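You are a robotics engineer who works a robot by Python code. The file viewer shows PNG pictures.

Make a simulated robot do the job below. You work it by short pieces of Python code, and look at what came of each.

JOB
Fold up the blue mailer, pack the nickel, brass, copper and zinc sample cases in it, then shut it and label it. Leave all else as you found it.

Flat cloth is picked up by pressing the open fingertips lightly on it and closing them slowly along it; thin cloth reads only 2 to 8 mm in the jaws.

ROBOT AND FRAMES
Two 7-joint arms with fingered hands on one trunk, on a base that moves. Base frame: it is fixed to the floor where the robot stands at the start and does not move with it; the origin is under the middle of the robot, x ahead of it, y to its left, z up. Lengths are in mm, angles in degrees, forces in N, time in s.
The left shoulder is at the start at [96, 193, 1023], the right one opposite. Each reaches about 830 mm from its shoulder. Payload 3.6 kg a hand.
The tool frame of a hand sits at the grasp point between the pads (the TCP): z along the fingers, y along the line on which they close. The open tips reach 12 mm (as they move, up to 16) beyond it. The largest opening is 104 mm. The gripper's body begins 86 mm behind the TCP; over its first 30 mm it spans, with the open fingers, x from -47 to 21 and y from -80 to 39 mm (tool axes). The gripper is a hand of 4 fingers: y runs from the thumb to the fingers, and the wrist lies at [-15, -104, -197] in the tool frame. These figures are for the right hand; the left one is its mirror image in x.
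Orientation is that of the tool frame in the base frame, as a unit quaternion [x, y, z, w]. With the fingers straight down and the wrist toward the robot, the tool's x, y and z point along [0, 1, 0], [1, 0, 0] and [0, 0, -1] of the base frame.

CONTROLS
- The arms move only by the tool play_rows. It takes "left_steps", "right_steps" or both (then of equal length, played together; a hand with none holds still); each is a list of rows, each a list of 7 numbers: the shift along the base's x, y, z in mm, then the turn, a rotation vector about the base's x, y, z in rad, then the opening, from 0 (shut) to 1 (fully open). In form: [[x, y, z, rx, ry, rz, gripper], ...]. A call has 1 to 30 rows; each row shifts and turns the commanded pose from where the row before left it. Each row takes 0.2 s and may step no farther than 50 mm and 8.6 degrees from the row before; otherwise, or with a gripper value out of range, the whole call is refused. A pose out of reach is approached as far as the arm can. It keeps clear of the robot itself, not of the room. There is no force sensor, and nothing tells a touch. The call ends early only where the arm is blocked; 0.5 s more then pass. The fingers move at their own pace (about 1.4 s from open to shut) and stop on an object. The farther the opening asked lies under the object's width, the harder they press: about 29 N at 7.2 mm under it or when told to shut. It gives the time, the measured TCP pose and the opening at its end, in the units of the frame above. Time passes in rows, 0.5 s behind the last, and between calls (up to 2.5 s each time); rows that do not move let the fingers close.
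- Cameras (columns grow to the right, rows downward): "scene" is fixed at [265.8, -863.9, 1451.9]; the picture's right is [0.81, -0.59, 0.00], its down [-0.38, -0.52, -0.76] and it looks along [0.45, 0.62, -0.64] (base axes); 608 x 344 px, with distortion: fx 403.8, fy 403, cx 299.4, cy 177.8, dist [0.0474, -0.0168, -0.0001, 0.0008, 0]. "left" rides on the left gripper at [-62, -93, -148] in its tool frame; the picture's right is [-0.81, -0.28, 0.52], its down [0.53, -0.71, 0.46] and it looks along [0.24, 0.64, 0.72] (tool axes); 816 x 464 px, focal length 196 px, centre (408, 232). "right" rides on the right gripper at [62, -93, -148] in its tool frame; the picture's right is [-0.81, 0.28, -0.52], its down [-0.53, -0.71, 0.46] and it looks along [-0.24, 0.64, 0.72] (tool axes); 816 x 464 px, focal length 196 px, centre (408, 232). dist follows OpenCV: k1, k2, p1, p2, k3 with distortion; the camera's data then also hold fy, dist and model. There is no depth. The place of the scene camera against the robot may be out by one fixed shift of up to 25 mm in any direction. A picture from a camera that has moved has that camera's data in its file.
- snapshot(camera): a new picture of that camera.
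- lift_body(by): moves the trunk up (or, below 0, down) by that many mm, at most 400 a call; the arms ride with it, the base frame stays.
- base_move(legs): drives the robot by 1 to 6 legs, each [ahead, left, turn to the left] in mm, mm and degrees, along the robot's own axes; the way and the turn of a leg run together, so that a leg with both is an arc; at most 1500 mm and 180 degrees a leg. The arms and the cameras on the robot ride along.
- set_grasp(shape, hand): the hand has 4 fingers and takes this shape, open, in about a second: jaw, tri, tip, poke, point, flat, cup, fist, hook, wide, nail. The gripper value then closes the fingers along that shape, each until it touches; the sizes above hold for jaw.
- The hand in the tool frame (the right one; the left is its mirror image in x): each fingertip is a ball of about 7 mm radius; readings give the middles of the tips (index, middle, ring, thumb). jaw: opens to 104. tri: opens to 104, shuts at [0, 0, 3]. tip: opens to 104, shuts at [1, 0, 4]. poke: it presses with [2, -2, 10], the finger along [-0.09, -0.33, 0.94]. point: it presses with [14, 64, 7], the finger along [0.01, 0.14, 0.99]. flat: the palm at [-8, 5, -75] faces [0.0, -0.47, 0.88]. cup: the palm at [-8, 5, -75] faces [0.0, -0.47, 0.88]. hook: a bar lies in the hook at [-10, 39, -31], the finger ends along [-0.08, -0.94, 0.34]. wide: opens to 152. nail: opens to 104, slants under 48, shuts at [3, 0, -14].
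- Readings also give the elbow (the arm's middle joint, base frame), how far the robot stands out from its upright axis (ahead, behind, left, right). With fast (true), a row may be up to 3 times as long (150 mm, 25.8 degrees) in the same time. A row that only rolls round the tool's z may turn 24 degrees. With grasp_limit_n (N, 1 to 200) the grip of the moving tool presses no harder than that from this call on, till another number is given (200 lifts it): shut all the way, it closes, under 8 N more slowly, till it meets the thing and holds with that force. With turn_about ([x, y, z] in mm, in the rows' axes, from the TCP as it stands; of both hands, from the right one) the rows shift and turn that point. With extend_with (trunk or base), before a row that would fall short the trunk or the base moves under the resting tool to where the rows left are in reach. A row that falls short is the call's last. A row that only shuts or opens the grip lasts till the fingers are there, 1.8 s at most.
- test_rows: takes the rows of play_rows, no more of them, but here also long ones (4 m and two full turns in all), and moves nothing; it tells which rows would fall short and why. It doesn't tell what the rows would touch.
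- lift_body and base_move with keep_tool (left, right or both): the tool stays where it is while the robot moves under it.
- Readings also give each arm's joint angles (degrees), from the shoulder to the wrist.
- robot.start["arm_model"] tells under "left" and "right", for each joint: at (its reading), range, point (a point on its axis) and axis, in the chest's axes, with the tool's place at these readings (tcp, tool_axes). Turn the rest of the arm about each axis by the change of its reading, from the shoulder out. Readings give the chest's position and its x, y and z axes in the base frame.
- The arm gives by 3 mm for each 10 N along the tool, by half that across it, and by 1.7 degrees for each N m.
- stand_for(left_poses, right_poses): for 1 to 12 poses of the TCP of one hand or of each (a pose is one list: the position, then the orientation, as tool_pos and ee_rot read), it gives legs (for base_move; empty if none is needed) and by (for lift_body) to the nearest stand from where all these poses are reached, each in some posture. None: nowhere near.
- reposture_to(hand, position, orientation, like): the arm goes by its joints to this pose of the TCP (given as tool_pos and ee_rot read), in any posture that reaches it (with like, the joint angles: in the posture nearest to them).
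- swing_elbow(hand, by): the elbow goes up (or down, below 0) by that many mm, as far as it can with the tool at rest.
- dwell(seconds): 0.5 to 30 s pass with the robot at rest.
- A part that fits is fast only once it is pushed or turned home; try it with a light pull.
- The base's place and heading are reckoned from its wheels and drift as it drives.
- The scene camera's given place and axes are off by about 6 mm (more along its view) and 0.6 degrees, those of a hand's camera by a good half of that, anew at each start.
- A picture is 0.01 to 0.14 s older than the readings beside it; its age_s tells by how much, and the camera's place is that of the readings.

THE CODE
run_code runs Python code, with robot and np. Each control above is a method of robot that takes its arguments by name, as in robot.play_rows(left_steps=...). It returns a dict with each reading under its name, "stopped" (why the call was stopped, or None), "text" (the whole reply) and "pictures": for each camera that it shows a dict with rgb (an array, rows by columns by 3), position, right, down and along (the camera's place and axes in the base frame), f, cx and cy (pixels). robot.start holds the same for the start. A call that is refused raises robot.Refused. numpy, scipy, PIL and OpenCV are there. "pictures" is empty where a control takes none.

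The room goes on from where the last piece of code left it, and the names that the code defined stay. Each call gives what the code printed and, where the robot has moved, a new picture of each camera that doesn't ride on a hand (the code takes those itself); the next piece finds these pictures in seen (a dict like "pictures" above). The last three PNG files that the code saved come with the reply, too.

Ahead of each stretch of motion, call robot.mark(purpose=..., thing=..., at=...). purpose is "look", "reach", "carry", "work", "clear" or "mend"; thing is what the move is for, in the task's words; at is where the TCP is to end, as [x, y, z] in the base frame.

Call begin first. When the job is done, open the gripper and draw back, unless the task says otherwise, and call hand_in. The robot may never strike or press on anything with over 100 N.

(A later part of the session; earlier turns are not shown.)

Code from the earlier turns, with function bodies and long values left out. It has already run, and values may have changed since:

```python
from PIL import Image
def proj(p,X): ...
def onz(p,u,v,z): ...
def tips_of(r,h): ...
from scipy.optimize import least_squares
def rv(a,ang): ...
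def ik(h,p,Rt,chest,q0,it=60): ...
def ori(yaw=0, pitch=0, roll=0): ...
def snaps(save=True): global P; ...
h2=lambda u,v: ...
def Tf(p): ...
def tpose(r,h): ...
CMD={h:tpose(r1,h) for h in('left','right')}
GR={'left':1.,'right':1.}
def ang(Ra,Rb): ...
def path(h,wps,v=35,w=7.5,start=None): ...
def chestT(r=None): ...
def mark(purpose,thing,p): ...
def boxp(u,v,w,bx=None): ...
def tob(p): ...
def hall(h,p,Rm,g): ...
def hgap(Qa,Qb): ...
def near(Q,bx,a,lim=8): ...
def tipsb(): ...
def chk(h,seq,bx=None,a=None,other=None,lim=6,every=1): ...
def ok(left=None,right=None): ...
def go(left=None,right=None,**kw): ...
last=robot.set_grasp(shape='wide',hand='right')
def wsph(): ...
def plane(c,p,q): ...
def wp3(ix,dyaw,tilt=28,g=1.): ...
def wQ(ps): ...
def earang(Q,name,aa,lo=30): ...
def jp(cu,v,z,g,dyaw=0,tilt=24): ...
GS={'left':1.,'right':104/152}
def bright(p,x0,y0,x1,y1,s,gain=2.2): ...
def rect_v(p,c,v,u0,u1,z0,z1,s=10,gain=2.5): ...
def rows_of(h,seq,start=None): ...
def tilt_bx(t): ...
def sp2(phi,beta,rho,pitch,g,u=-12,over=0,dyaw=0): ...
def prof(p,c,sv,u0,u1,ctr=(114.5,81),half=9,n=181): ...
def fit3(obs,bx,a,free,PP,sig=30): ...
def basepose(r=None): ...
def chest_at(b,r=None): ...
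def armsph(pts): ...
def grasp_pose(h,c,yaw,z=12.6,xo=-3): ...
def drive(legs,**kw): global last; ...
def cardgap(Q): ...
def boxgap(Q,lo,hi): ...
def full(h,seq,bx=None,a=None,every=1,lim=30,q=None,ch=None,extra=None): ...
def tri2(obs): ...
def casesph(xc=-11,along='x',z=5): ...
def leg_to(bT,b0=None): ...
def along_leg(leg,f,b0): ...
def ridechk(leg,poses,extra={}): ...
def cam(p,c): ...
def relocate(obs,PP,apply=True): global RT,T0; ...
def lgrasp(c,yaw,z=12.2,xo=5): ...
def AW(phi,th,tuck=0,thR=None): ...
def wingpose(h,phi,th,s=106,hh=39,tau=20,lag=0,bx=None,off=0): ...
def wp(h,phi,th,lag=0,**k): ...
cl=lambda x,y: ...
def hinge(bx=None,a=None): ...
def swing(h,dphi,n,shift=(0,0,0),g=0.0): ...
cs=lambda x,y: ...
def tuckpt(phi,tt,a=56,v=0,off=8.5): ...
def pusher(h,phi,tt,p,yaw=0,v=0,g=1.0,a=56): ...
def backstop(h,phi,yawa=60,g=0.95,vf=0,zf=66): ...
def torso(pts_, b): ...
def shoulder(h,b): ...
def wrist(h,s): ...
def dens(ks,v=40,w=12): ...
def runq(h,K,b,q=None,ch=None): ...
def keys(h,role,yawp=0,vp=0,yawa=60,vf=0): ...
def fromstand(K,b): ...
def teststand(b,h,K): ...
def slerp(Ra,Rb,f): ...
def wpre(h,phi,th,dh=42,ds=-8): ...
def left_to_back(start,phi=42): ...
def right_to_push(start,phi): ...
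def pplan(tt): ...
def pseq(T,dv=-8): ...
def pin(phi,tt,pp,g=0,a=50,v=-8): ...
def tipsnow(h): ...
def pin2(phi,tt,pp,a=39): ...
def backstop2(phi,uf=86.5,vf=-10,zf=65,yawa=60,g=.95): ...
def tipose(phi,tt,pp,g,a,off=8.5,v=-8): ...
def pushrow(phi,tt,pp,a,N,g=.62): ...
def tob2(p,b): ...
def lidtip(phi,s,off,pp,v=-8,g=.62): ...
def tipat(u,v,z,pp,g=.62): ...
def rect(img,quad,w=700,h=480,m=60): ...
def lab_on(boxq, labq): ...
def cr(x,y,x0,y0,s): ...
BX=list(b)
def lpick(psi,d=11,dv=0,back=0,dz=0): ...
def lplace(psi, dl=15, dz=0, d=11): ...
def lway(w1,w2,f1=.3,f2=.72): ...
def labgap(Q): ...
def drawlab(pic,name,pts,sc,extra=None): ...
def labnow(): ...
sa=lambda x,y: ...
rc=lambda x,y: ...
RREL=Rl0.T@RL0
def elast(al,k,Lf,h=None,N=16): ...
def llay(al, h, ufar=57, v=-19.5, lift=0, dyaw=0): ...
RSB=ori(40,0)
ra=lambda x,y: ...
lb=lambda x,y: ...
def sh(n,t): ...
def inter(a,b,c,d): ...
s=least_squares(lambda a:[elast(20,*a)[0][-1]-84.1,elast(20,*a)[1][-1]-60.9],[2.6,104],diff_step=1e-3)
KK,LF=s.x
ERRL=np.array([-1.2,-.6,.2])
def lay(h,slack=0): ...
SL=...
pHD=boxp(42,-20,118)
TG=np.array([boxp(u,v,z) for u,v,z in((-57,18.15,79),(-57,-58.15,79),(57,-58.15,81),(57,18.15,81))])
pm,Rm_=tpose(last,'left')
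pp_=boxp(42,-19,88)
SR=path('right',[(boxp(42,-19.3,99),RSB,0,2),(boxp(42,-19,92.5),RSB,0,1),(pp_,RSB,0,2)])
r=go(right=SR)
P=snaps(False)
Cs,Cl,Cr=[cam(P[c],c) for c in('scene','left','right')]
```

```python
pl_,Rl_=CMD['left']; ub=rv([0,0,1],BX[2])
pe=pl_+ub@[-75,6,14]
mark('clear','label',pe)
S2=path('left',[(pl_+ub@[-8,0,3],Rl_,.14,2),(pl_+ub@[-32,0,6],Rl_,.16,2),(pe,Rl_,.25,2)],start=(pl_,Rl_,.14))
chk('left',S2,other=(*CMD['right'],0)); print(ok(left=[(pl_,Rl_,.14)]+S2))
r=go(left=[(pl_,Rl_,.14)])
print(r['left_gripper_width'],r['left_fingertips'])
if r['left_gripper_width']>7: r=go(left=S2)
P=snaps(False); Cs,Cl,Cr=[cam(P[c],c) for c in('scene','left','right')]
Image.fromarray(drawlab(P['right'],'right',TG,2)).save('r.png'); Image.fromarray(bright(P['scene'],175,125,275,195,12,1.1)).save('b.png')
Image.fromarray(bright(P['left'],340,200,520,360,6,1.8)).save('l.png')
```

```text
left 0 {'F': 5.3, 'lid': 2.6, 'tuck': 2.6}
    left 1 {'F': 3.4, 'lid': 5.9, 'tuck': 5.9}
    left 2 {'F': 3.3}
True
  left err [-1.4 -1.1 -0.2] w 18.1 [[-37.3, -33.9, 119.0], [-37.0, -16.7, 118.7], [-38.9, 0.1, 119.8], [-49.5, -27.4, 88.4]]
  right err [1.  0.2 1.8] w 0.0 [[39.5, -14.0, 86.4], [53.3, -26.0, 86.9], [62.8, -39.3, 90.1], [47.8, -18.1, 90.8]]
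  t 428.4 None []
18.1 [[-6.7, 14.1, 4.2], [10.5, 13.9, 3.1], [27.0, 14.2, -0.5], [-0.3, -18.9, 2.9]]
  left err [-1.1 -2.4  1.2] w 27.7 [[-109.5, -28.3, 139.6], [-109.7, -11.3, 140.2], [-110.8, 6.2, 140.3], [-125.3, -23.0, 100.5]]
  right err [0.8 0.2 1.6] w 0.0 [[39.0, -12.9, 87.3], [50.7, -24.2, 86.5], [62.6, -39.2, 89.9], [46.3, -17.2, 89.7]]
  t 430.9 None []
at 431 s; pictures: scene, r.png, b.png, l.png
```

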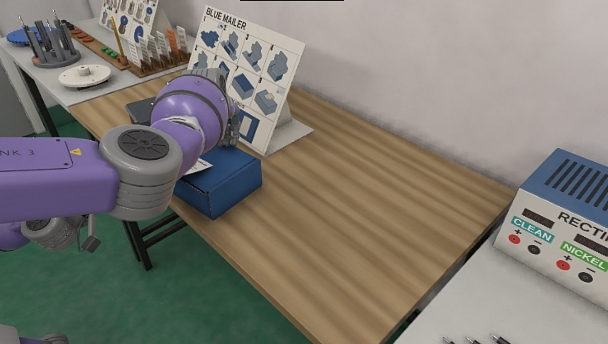

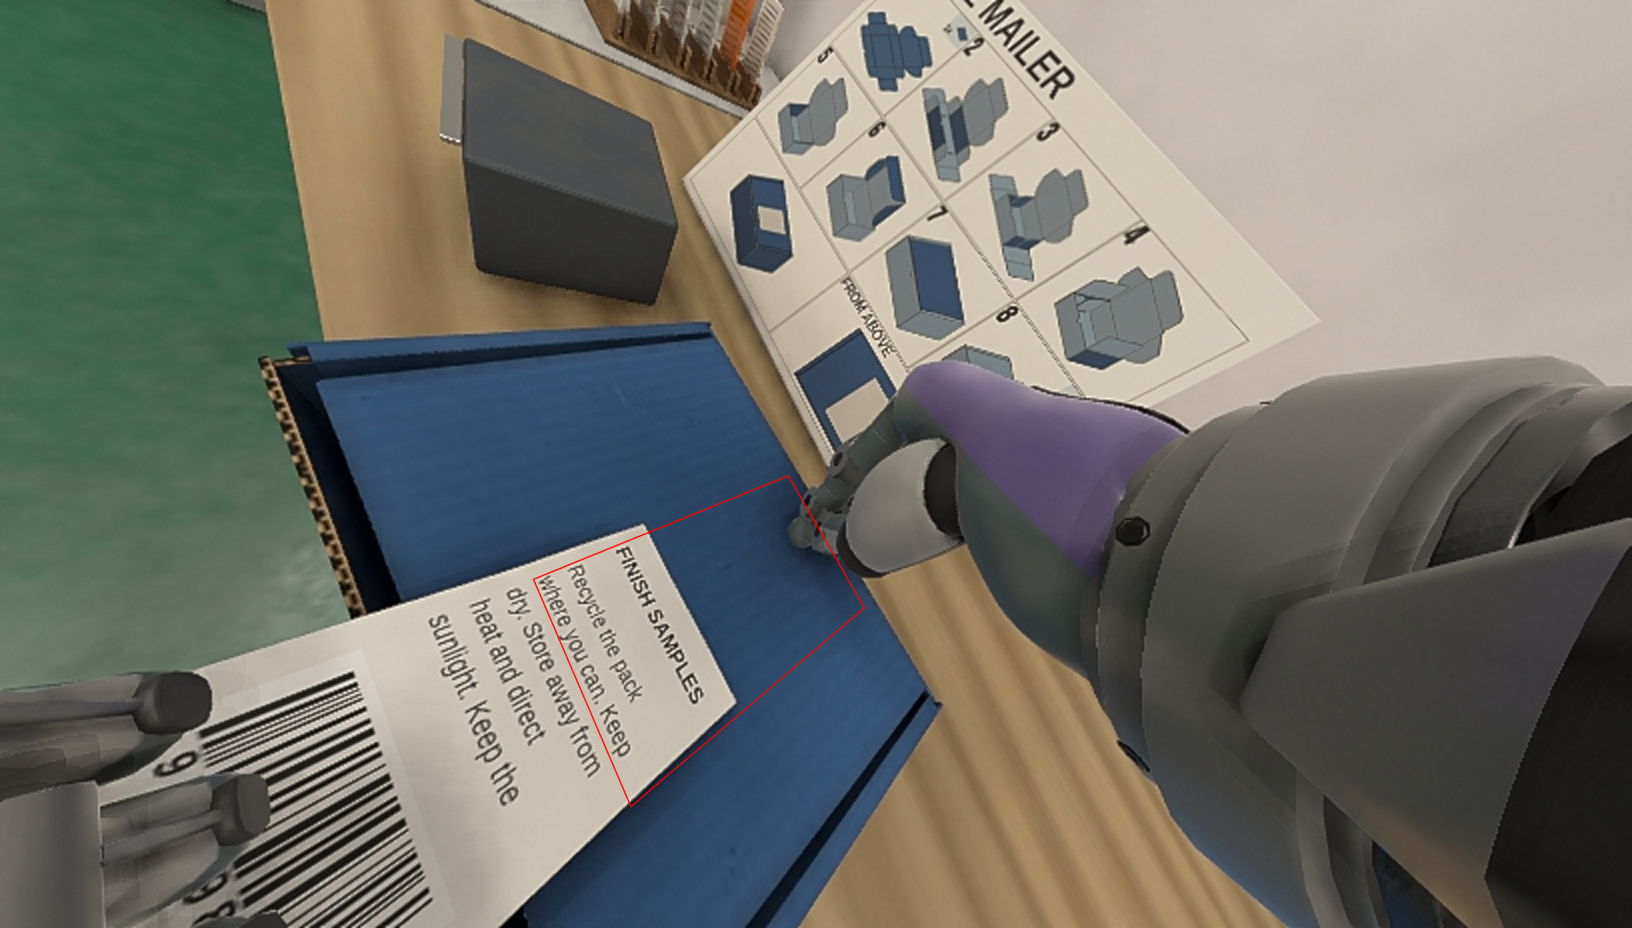

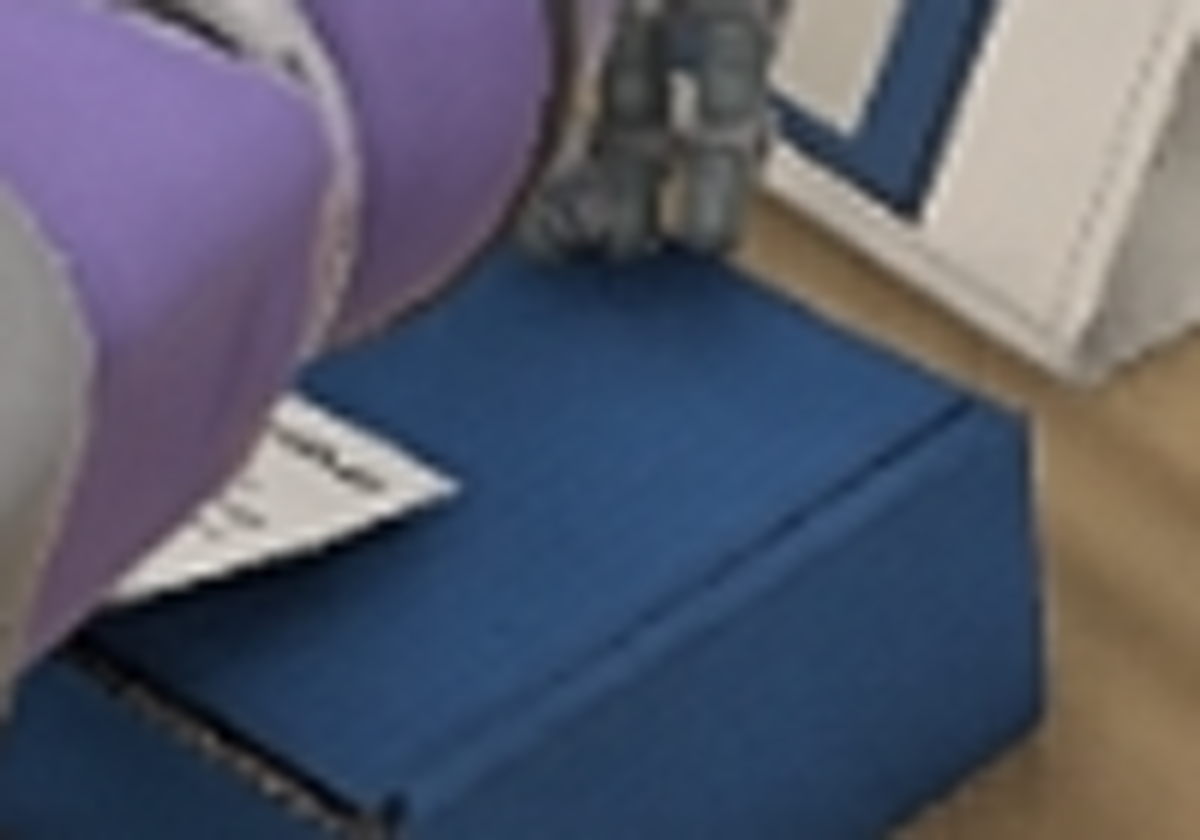

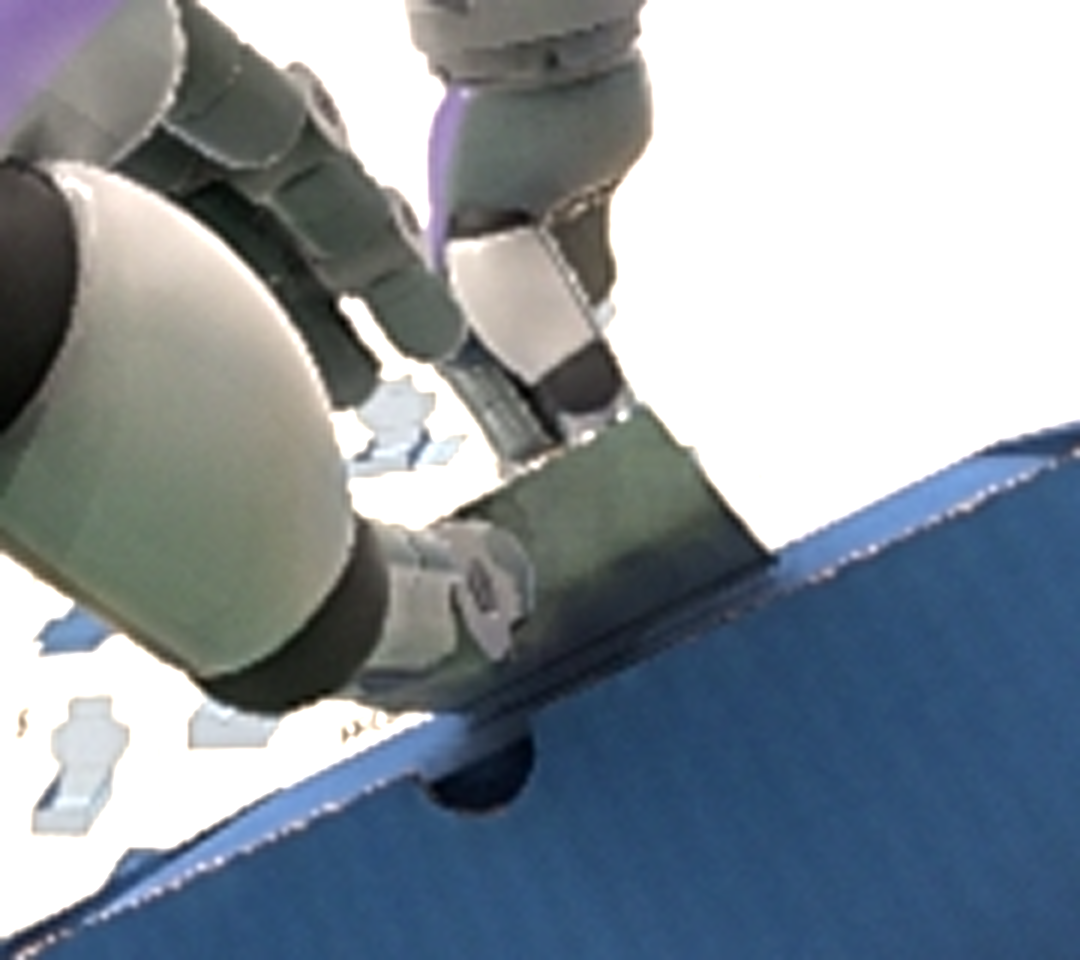

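```python
P=snaps(False); Cs,Cl,Cr=[cam(P[c],c) for c in('scene','left','right')]
Image.fromarray(P['left']['rgb']).resize((1632,928),Image.LANCZOS).save('l.png')
Image.fromarray(bright(P['left'],370,250,490,340,12,2.0)).save('b.png')
Image.fromarray(bright(P['scene'],165,135,275,225,11,1.3)).save('a.png')
print({k:v for k,v in last.items() if k.startswith(('left','right'))})
```

```text
{'left_tool_pos': [426.7, -157.3, 921.9], 'left_ee_rot': [0.524, 0.632, 0.427, 0.379], 'left_gripper_width': 27.7, 'left_shape': 'jaw', 'left_fingertips': [[-5.8, 19.8, 4.6], [11.1, 20.3, 2.7], [28.5, 20.0, 0.1], [-0.5, -22.4, 3.0]], 'left_joint angles': [11.2, 14.0, -45.7, 108.1, 72.1, 60.8, -78.7], 'left_elbow': [17.0, 37.5, 918.7], 'right_tool_pos': [583.9, -114.2, 889.0], 'right_ee_rot': [0.349, 0.937, 0.0, 0.004], 'right_gripper_width': 0.0, 'right_shape': 'wide', 'right_fingertips': [[7.0, 0.3, 2.2], [-9.0, 3.4, 3.2], [-28.1, 4.5, -0.1], [-0.7, 3.8, -0.1]], 'right_joint angles': [91.2, 6.3, -80.3, 63.9, 63.1, -50.0, 7.0], 'right_elbow': [337.0, -419.3, 1112.6], "left joints allow a turn about the tool's z of": [80.0, -30.0]}
at 431 s; pictures: l.png, b.png, a.png
```

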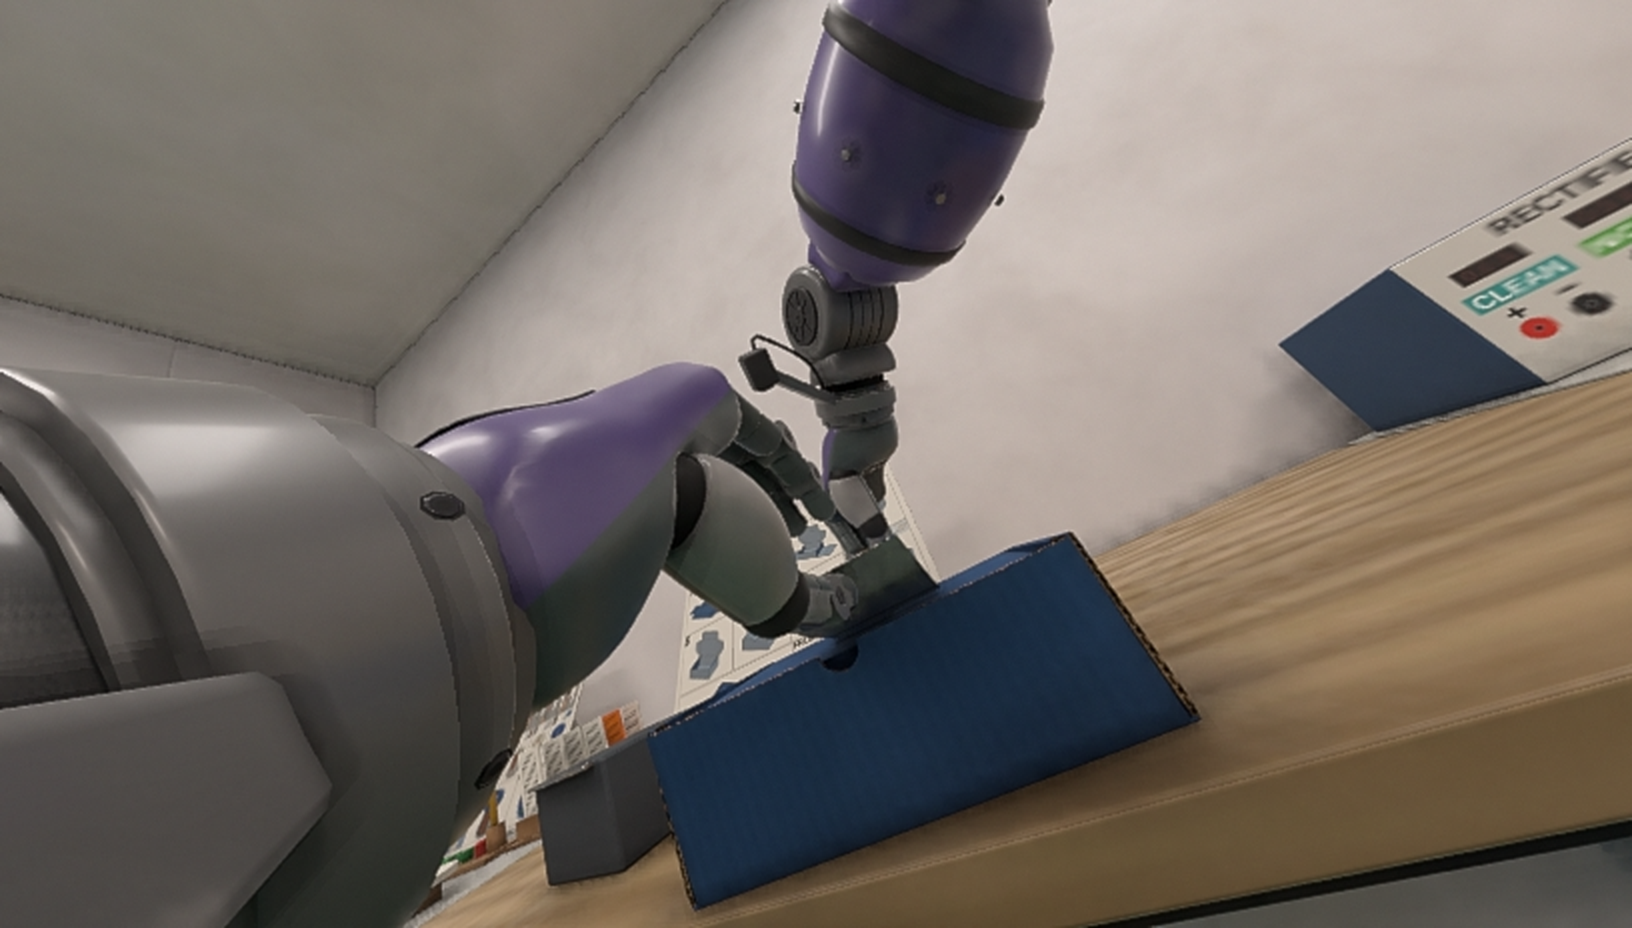

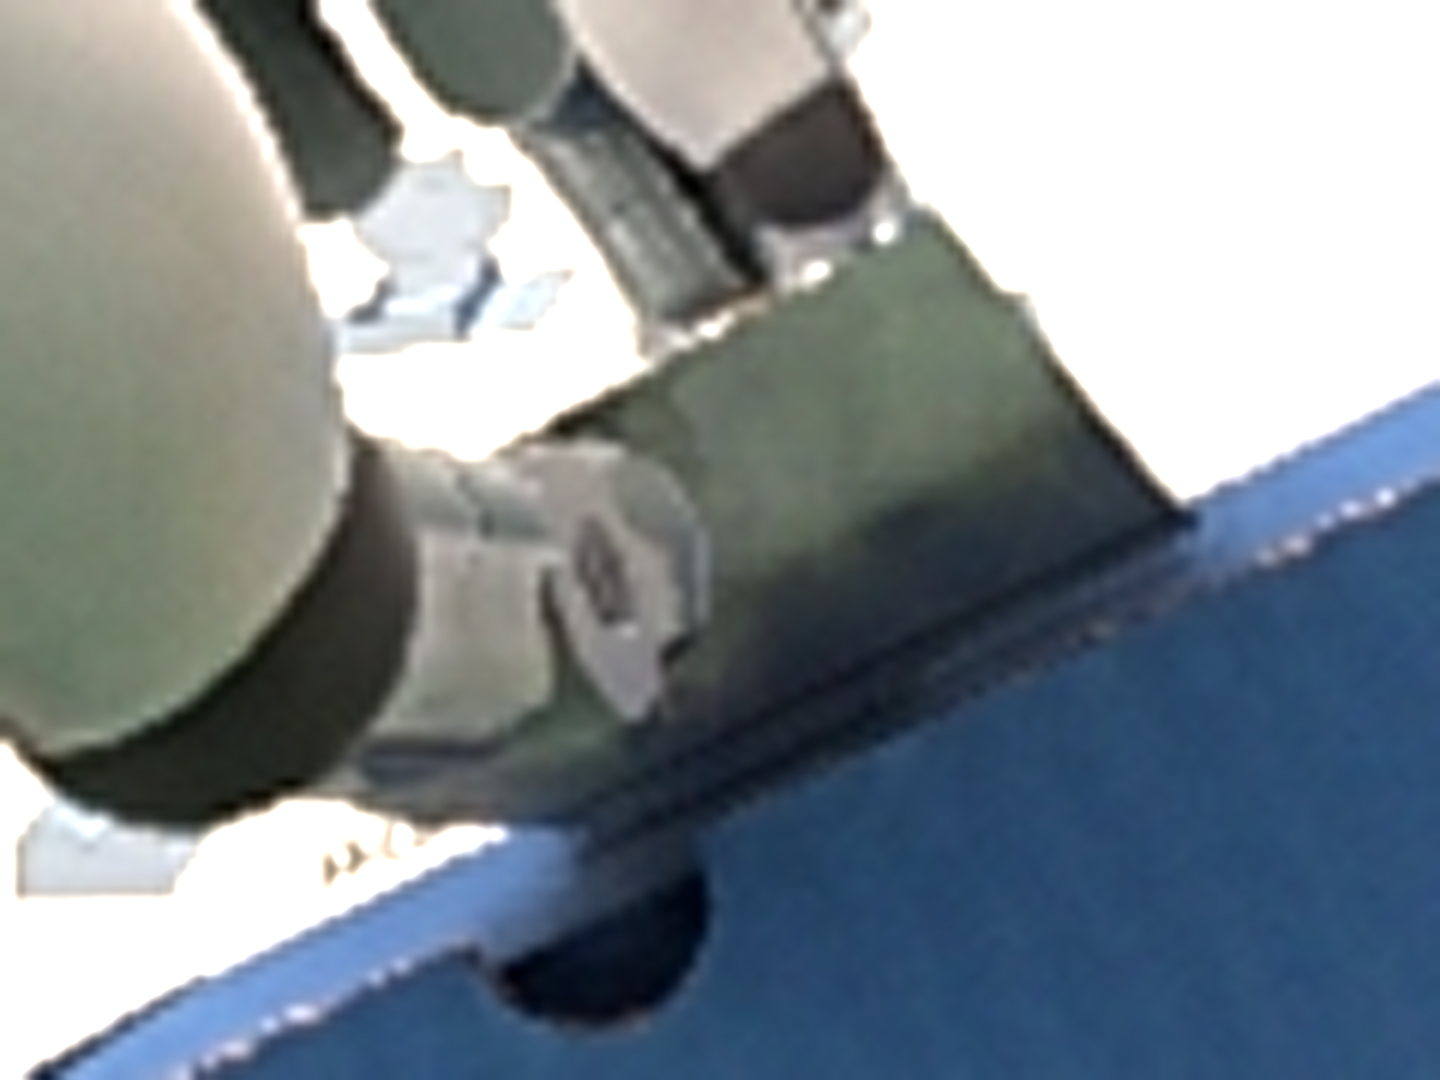

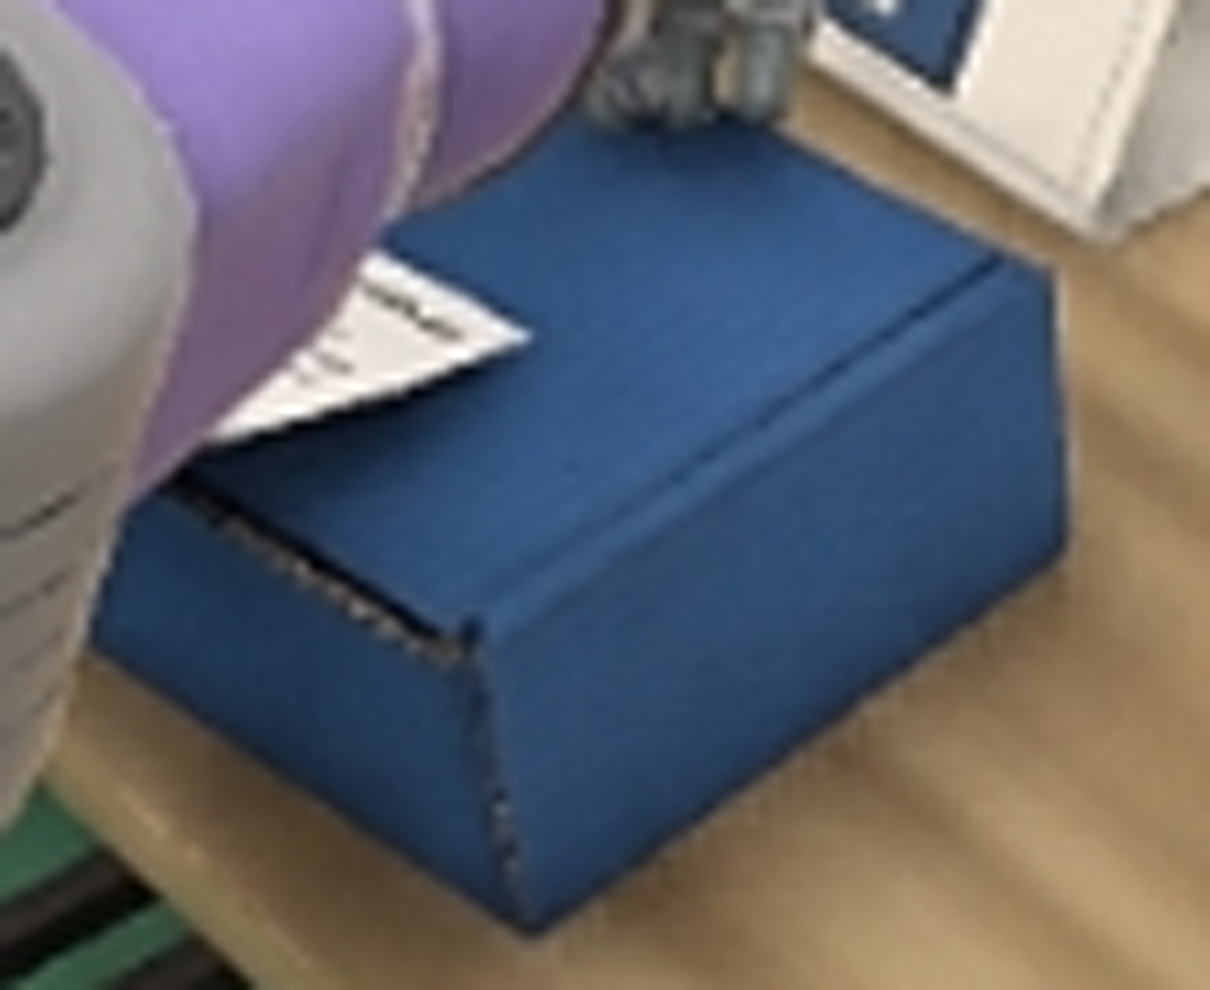

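```python
BX_old=list(BX)
def fitrim(obs,bx):
    def res(x):
        b=[x[0],x[1],x[2]]; return np.ravel([proj(C,boxp(*q,bx=b))[0]-uv for C,q,uv in obs])
    s=least_squares(res,bx[:3],loss='soft_l1'); print(s.x.round(1),np.linalg.norm(s.fun.reshape(-1,2),axis=1).round(1)); return [float(a) for a in s.x]+list(bx[3:])
RBL,RFL,RBR,RFR=(76.5,118.8,81.8),(-77.2,118.8,81.8),(76.8,-117.5,81.8),(-77,-118,81.6)
sa=lambda x,y:cr(x,y,165,135,11); lb=lambda x,y:cr(x,y,370,250,12)
BX=fitrim([(Cr,RBL,h2(711,322)),(Cr,RFL,h2(286,344)),(Cr,RBR,h2(942,706)),(Cs,RBR,sa(1052,268)),(Cs,(-77,-118.5,1),sa(535,938)),(Cl,(-78,-117,1),h2(1200,719)),(Cl,(-78,117,1),h2(697,909))],BX)
print('moved',np.round(np.array(BX[:3])-BX_old[:3],1))
fr=sh('FR',tri2([(Cr,h2(736,703)),(Cl,lb(1197,520)),(Cs,sa(532,335))])); sh('FR rs',tri2([(Cr,h2(736,703)),(Cs,sa(532,335))])); sh('FR rl',tri2([(Cr,h2(736,703)),(Cl,lb(1197,520))]))
for z in(80,83,86): print(z,tob(onz(Cr,*h2(643,524),z)).round(1),tob(onz(Cr,*h2(736,703),z)).round(1))
th=tips_of(last,'left'); print(tob(Tf(th)).round(1))
for uv in((925,200),(1022,295)):
    print(uv,[tob(onz(Cl,*lb(*uv),z)).round(1) for z in(104,108,112)])
print('front wall top',sh('FWR',tri2([(Cl,h2(1072,535)),(Cs,sa(470,665))])),sh('FWL',tri2([(Cl,h2(652,737)),(Cr,h2(261,357))])))
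```

```text
[105.8 163.3   6.3] [0.4 0.6 0.3 1.9 0.9 3.1 2.2]
moved [-10.8  -1.6   1. ]
FR [ -8.1 -53.3  80. ] [1.9, 1.1, 0.8]
FR rs [ -7.6 -53.5  78.4] [1.9, 0.6]
FR rl [ -7.2 -52.9  81.1] [0.7, 0.4]
80 [-7.  22.7 80. ] [ -6.8 -53.7  80. ]
83 [-8.  21.9 83. ] [ -7.8 -53.   83. ]
86 [-9.  21.2 86. ] [ -8.8 -52.3  86. ]
[[ -99.   -26.   139.6]
 [ -98.9   -9.   140.2]
 [ -99.7    8.6  140.3]
 [-114.7  -20.3  100.5]]
(925, 200) [array([-171.2,  -55.2,  104. ]), array([-137.7,  -52.7,  108. ]), array([-104.2,  -50.2,  112. ])]
(1022, 295) [array([-89.2, -52.2, 104. ]), array([-30.6, -48.8, 108. ]), array([ 27.9, -45.4, 112. ])]
FWR [ -81.9 -117.7   77.7] [2.7, 0.9]
FWL [-82.7 115.4  78.9] [1.2, 3.2]
front wall top [ -81.91264759 -117.71127147   77.69276594] [-82.70323852 115.39102672  78.90014798]
at 431 s; pictures: none, as the robot has not moved
```

```python
A=AW(-1,90,92)
LF2=LF+4
def llay2(al,h,Lf,ufar=57,v=-23.2,lift=0,dyaw=.4):
    x,z,t=elast(al,KK*(Lf/LF)**3,Lf,h); Rl=rv([0,0,1],BX[2]+dyaw)@rv([0,1,0],al); Rt=Rl@RREL
    c=boxp(ufar,v,80.5+h+lift)+rv([0,0,1],BX[2]+dyaw)@[-x[-1],-2.6,0]
    return c-Rt@[0,0,3],Rt,np.degrees(t[-1]),z[-1]
def poke(u,v,z,yaw=45,pp=12):
    Rt=ori(yaw,pp); return boxp(u,v,z)-Rt@[2,-2,10],Rt
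ch=chestT(); ql=np.array(last['left_joint angles']); qr=np.array(last['right_joint angles'])
for al,h in((20,34),(30,30),(30,33),(35,30),(35,33),(40,30),(40,33)):
    p,Rm,ts,_=llay2(al,h,LF2); q,e,er,mg,pts=ik('left',p,Rm,ch,ql,it=60)
    gaps=[round(hgap(hall('left',p,Rm,.15),hall('right',*poke(u,v,80),0))) for u,v in((43,-20),(43,5),(14,-20),(-14,-20))]
    print(al,h,tob(p).round(1),'tip slope',round(ts,1),'shut',min(near(hall('left',p,Rm,0),BX,A,40).values()),'open',near(hall('left',p,Rm,0.19),BX,A,10),q.round().tolist(),round(e),round(mg),gaps)
for yw,pp in((40,0),(45,12),(55,15),(65,19)):
    o=[]
    for u,v in((43,5),(43,-45),(-43,5),(-43,-45)):
        q,e,er,mg,pts=ik('right',*poke(u,v,80,yw,pp),ch,qr,it=60); o.append((round(e),round(mg)))
    p,Rm,ts,_=llay2(35,31,LF2)
    print(yw,pp,o,[round(hgap(hall('left',p,Rm,.15),hall('right',*poke(u,v,80,yw,pp),0))) for u,v in((43,-20),(43,5),(14,-20),(-14,-20))])
```

```text
20 34 [-48.6 -26.3 115.5] tip slope 14.0 shut 12.7 open {'F': 8.4, 'lid': 8.5, 'tuck': 8.5} [19.0, 11.0, -41.0, 101.0, 76.0, 57.0, -77.0] 0 34 [26, 21, 13, -12]
30 30 [-48.6 -26.3 112. ] tip slope 5.8 shut 13.2 open {'F': 8.3, 'lid': 9.5} [17.0, 11.0, -39.0, 108.0, 91.0, 54.0, -91.0] 0 34 [19, 13, 11, -14]
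30 33 [-47.9 -26.2 115. ] tip slope 8.3 shut 16.2 open {} [17.0, 11.0, -39.0, 109.0, 92.0, 54.0, -92.0] 0 34 [17, 10, 9, -15]
35 30 [-47.8 -26.2 112.2] tip slope 3.4 shut 15.6 open {} [18.0, 11.0, -39.0, 111.0, 101.0, 55.0, -99.0] 0 33 [12, 6, 7, -15]
35 33 [-47.2 -26.2 115.2] tip slope 5.9 shut 18.7 open {} [18.0, 11.0, -40.0, 112.0, 102.0, 55.0, -100.0] 0 32 [10, 3, 6, -16]
40 30 [-46.8 -26.2 112.4] tip slope 1.1 shut 18.3 open {} [20.0, 12.0, -40.0, 114.0, 111.0, 58.0, -106.0] 0 30 [7, -1, 4, -16]
40 33 [-46.2 -26.2 115.4] tip slope 3.6 shut 21.3 open {} [20.0, 12.0, -40.0, 115.0, 111.0, 59.0, -106.0] 0 29 [4, -4, 3, -16]
40 0 [(0, 27), (0, 33), (0, 38), (0, 45)] [35, 35, 18, -9]
45 12 [(0, 34), (0, 39), (0, 44), (0, 44)] [12, 5, 7, -15]
55 15 [(0, 33), (0, 38), (0, 46), (0, 48)] [28, 9, 10, -9]
65 19 [(0, 31), (0, 34), (0, 45), (0, 50)] [41, 30, 15, -1]
at 431 s; pictures: none, as the robot has not moved
```

```python
ub=rv([0,0,1],BX[2]); pl_,Rl_=CMD['left']; pr_,Rr_=CMD['right']
RPK=ori(60,8); pW=boxp(52,-40,140)
SR=path('right',[(pr_+[0,0,16],Rr_,0,1),(pW,RPK,.25,3)])
SL=path('left',[(pl_+ub@[3,0,0],Rl_,0,4)])
mark('mend','label',SL[-1][0])
r=go(left=SL,right=SR,grasp_limit_n=8)
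r=robot.set_grasp(shape='poke',hand='right'); last=r; GS['right']=1.0; GR['right']=1.0; tipsb()
print(r['right_fingertips'],r['right_gripper_width'],r['left_fingertips'])
P=snaps(False); Cs,Cl,Cr=[cam(P[c],c) for c in('scene','left','right')]
Image.fromarray(P['right']['rgb']).resize((1632,928),Image.LANCZOS).save('r.png')
Image.fromarray(bright(P['left'],360,235,490,335,11,2.0)).save('b.png')
```

```text
left err [-1.9 -0.6 -0.8] w 9.8 [[-102.1, -24.3, 124.8], [-99.9, -7.2, 125.4], [-103.1, 9.9, 124.6], [-112.2, -18.6, 99.9]]
  right err [-1.2  2.1  1.1] w 22.6 [[58.3, -17.0, 139.3], [71.7, -28.4, 139.7], [84.2, -37.4, 144.3], [39.3, -53.8, 135.3]]
  t 432.2 None []
  left err [-2.  -1.  -0.7] w 0.0 [[-105.6, -24.5, 120.2], [-102.0, -8.3, 121.7], [-104.4, 10.3, 119.7], [-109.4, -18.5, 110.1]]
  right err [-1.3  2.   1.3] w 0.1 [[51.5, -32.1, 138.2], [52.4, -50.7, 187.0], [62.9, -63.8, 191.7], [39.9, -36.1, 180.2]]
  t 433.8 None []
[[2.9, 4.8, 3.8], [-8.8, -2.9, -46.5], [-25.0, -6.6, -51.8], [9.9, 0.6, -39.2]] 0.1 [[-6.0, 0.3, 2.5], [10.4, 2.9, 3.7], [28.7, 0.0, 0.3], [-0.1, -10.5, 1.9]]
at 434 s; pictures: scene, r.png, b.png
```

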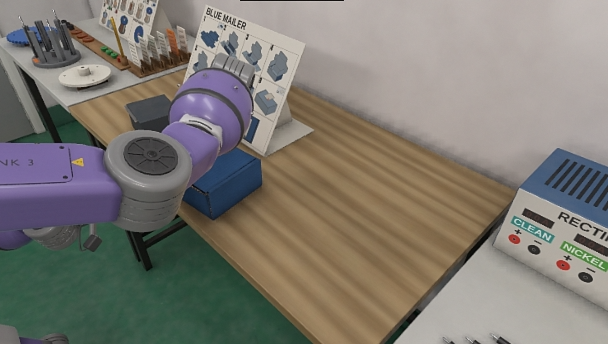

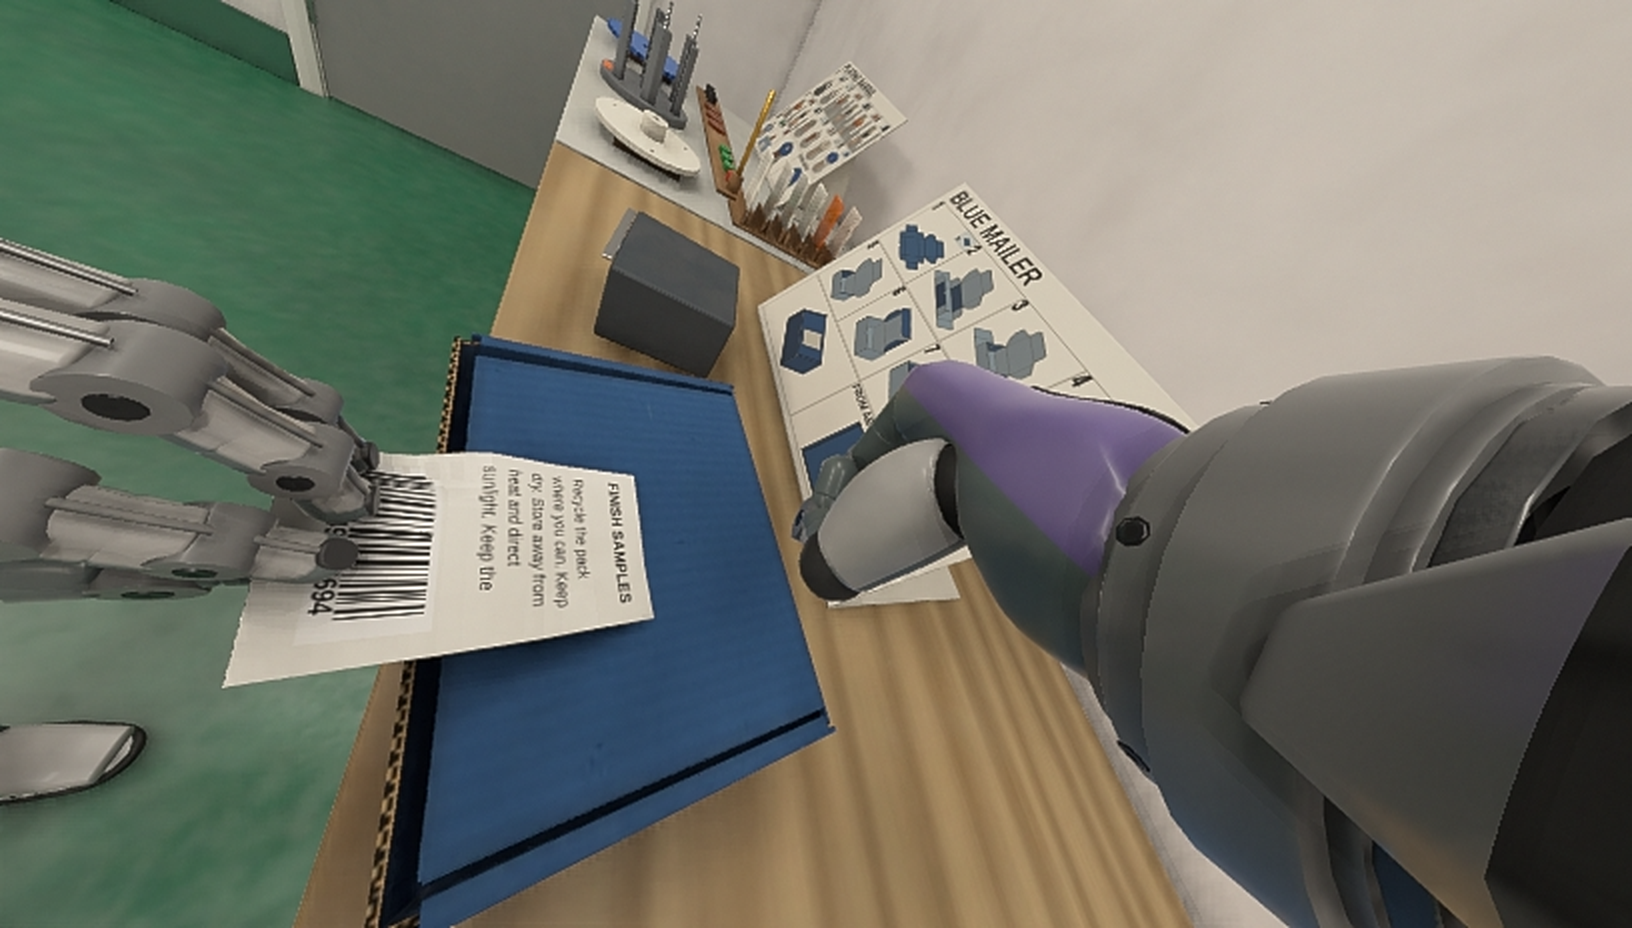

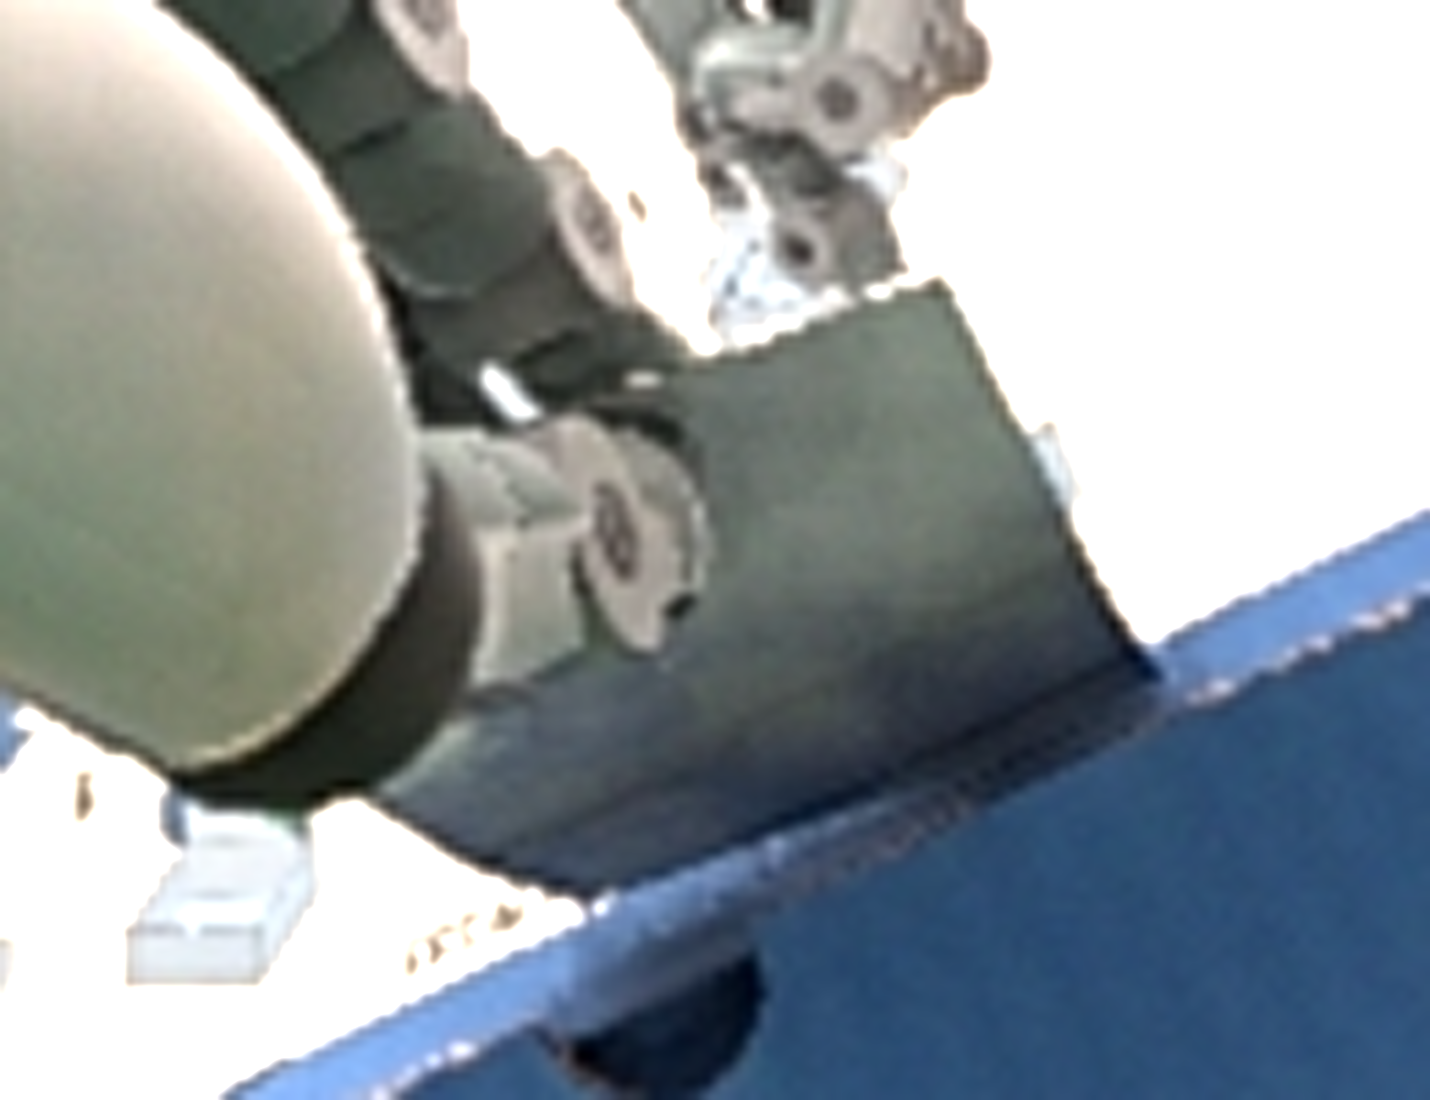

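```python
lb=lambda x,y:cr(x,y,360,235,11)
nr=sh('NR',tri2([(Cr,h2(222,687)),(Cl,lb(945,280))])); fr=sh('FR',tri2([(Cr,h2(654,619)),(Cl,lb(1165,682))])); fl=sh('FL',tri2([(Cr,h2(635,475)),(Cl,lb(590,910))]))
print('far yaw',np.degrees(np.arctan2(-(fl-fr)[0],(fl-fr)[1])),'side yaw',np.degrees(np.arctan2((fr-nr)[1],(fr-nr)[0])),np.linalg.norm(fr-nr))
for n,q,uv in(('RBL',RBL,(733,385)),('RFL',RFL,(472,335)),('RBR',RBR,(835,731))): print(n,q,tob(onz(Cr,*h2(*uv),q[2])).round(1))
pm,Rm=tpose(last,'left'); print('TCP',tob(pm).round(1),'NR in tool',((boxp(*nr)-pm)@Rm).round(1))
Image.fromarray(bright(P['right'],100,210,340,355,6,1.2)).save('a.png')
```

```text
NR [-111.7  -51.4  115. ] [1.1, 0.6]
FR [ -3.8 -45.2  78. ] [0.0, 0.0]
FL [-6.1 30.3 83.4] [0.9, 0.7]
far yaw 1.6849045293609048 side yaw 3.299415853474143 114.24831860988827
RBL (76.5, 118.8, 81.8) [ 74.4 118.7  81.8]
RFL (-77.2, 118.8, 81.8) [-78.8 116.8  81.8]
RBR (76.8, -117.5, 81.8) [  75.5 -117.9   81.8]
TCP [-107.5  -18.3  120.6] NR in tool [-33.3  -6.5   1.4]
at 434 s; pictures: a.png
```

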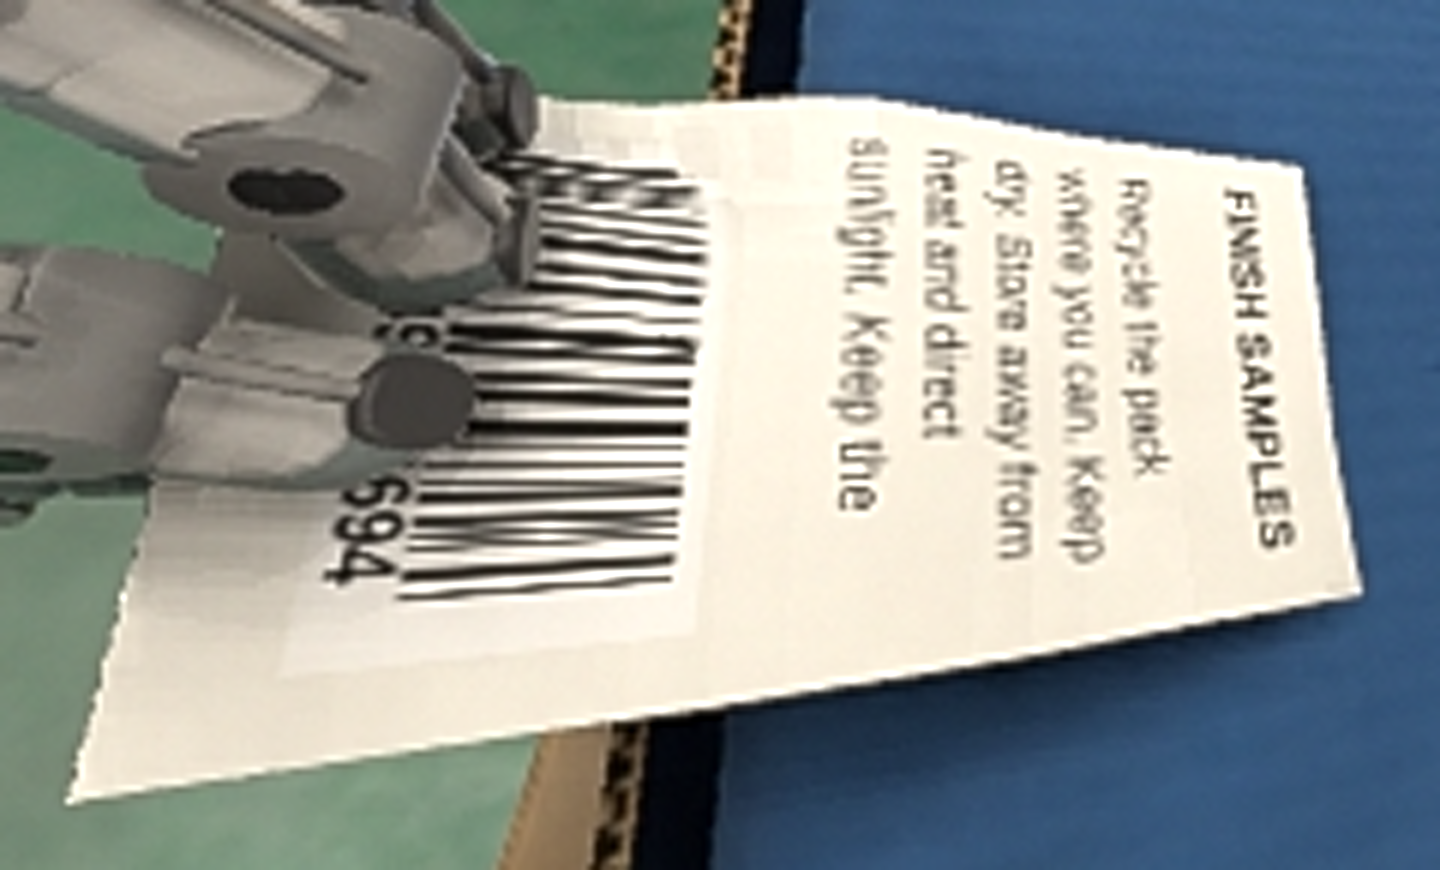

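```python
pm,Rm=tpose(last,'left'); RREL=(rv([0,0,1],BX[2]+2.7)@rv([0,1,0],20)).T@Rm
LF2=107.; LAT=5.6
def llay2(al,h,ufar=57,v=-20,lift=0,dyaw=0,roll=0):
    x,z,t=elast(al,KK*(LF2/LF)**3,LF2,h); h=z[-1] if h is None else h
    Rz=rv([0,0,1],BX[2]+dyaw); Rt=Rz@rv([0,1,0],al)@rv([1,0,0],roll)@RREL
    c=boxp(ufar,v,80.5+h+lift)+Rz@[-x[-1],-LAT,0]
    return c-Rt@[0,-5,3]-ERRL,Rt,0
ERRL=np.array([-1.6,-1,-.3])
H2=llay2(15,None,lift=14); print(tob(H2[0]).round(1))
pl_,Rl_=CMD['left']
SL=path('left',[(pl_+ub@[8,0,30],slerp(Rl_,H2[1],.7),0,2),(pl_+ub@[40,-4,39],H2[1],0,2),(*H2,3)])
print([tob(s[0]).round().tolist() for s in SL],[round(hgap(hall('left',*s),hall('right',*CMD['right'],0))) for s in SL])
mark('mend','label',H2[0])
r=go(left=SL)
print(r['left_fingertips'])
P=snaps(False); Cs,Cl,Cr=[cam(P[c],c) for c in('scene','left','right')]
TG=np.array([boxp(u,v,z) for u,v,z in((-57,18.15,79),(-57,-58.15,79),(57,-58.15,81),(57,18.15,81))])
Image.fromarray(drawlab(P['right'],'right',TG,2)).save('r.png')
Image.fromarray(bright(P['right'],270,215,420,335,9,1.2)).save('a.png')
Image.fromarray(bright(P['left'],360,235,510,355,9,1.8)).save('b.png')
```

```text
[-32.2 -24.5 158. ]
[[-103.0, -17.0, 140.0], [-98.0, -17.0, 151.0], [-83.0, -19.0, 158.0], [-66.0, -21.0, 160.0], [-53.0, -23.0, 160.0], [-42.0, -24.0, 160.0], [-32.0, -24.0, 158.0]] [104, 95, 84, 76, 71, 60, 53]
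  left err [-0.9  0.5  0.8] w 0.0 [[-31.1, -30.9, 158.8], [-27.0, -14.8, 159.2], [-28.7, 4.4, 158.2], [-34.1, -24.8, 149.2]]
  right err [-1.2  2.1  1.2] w 0.1 [[50.0, -36.2, 138.0], [51.1, -51.9, 186.8], [62.2, -64.2, 194.6], [41.4, -41.4, 181.6]]
  t 435.8 None []
[[-6.6, 0.7, 2.9], [9.9, 1.8, 4.4], [28.7, 0.0, 0.3], [-0.8, -9.5, 1.7]]
at 436 s; pictures: scene, r.png, a.png, b.png
```

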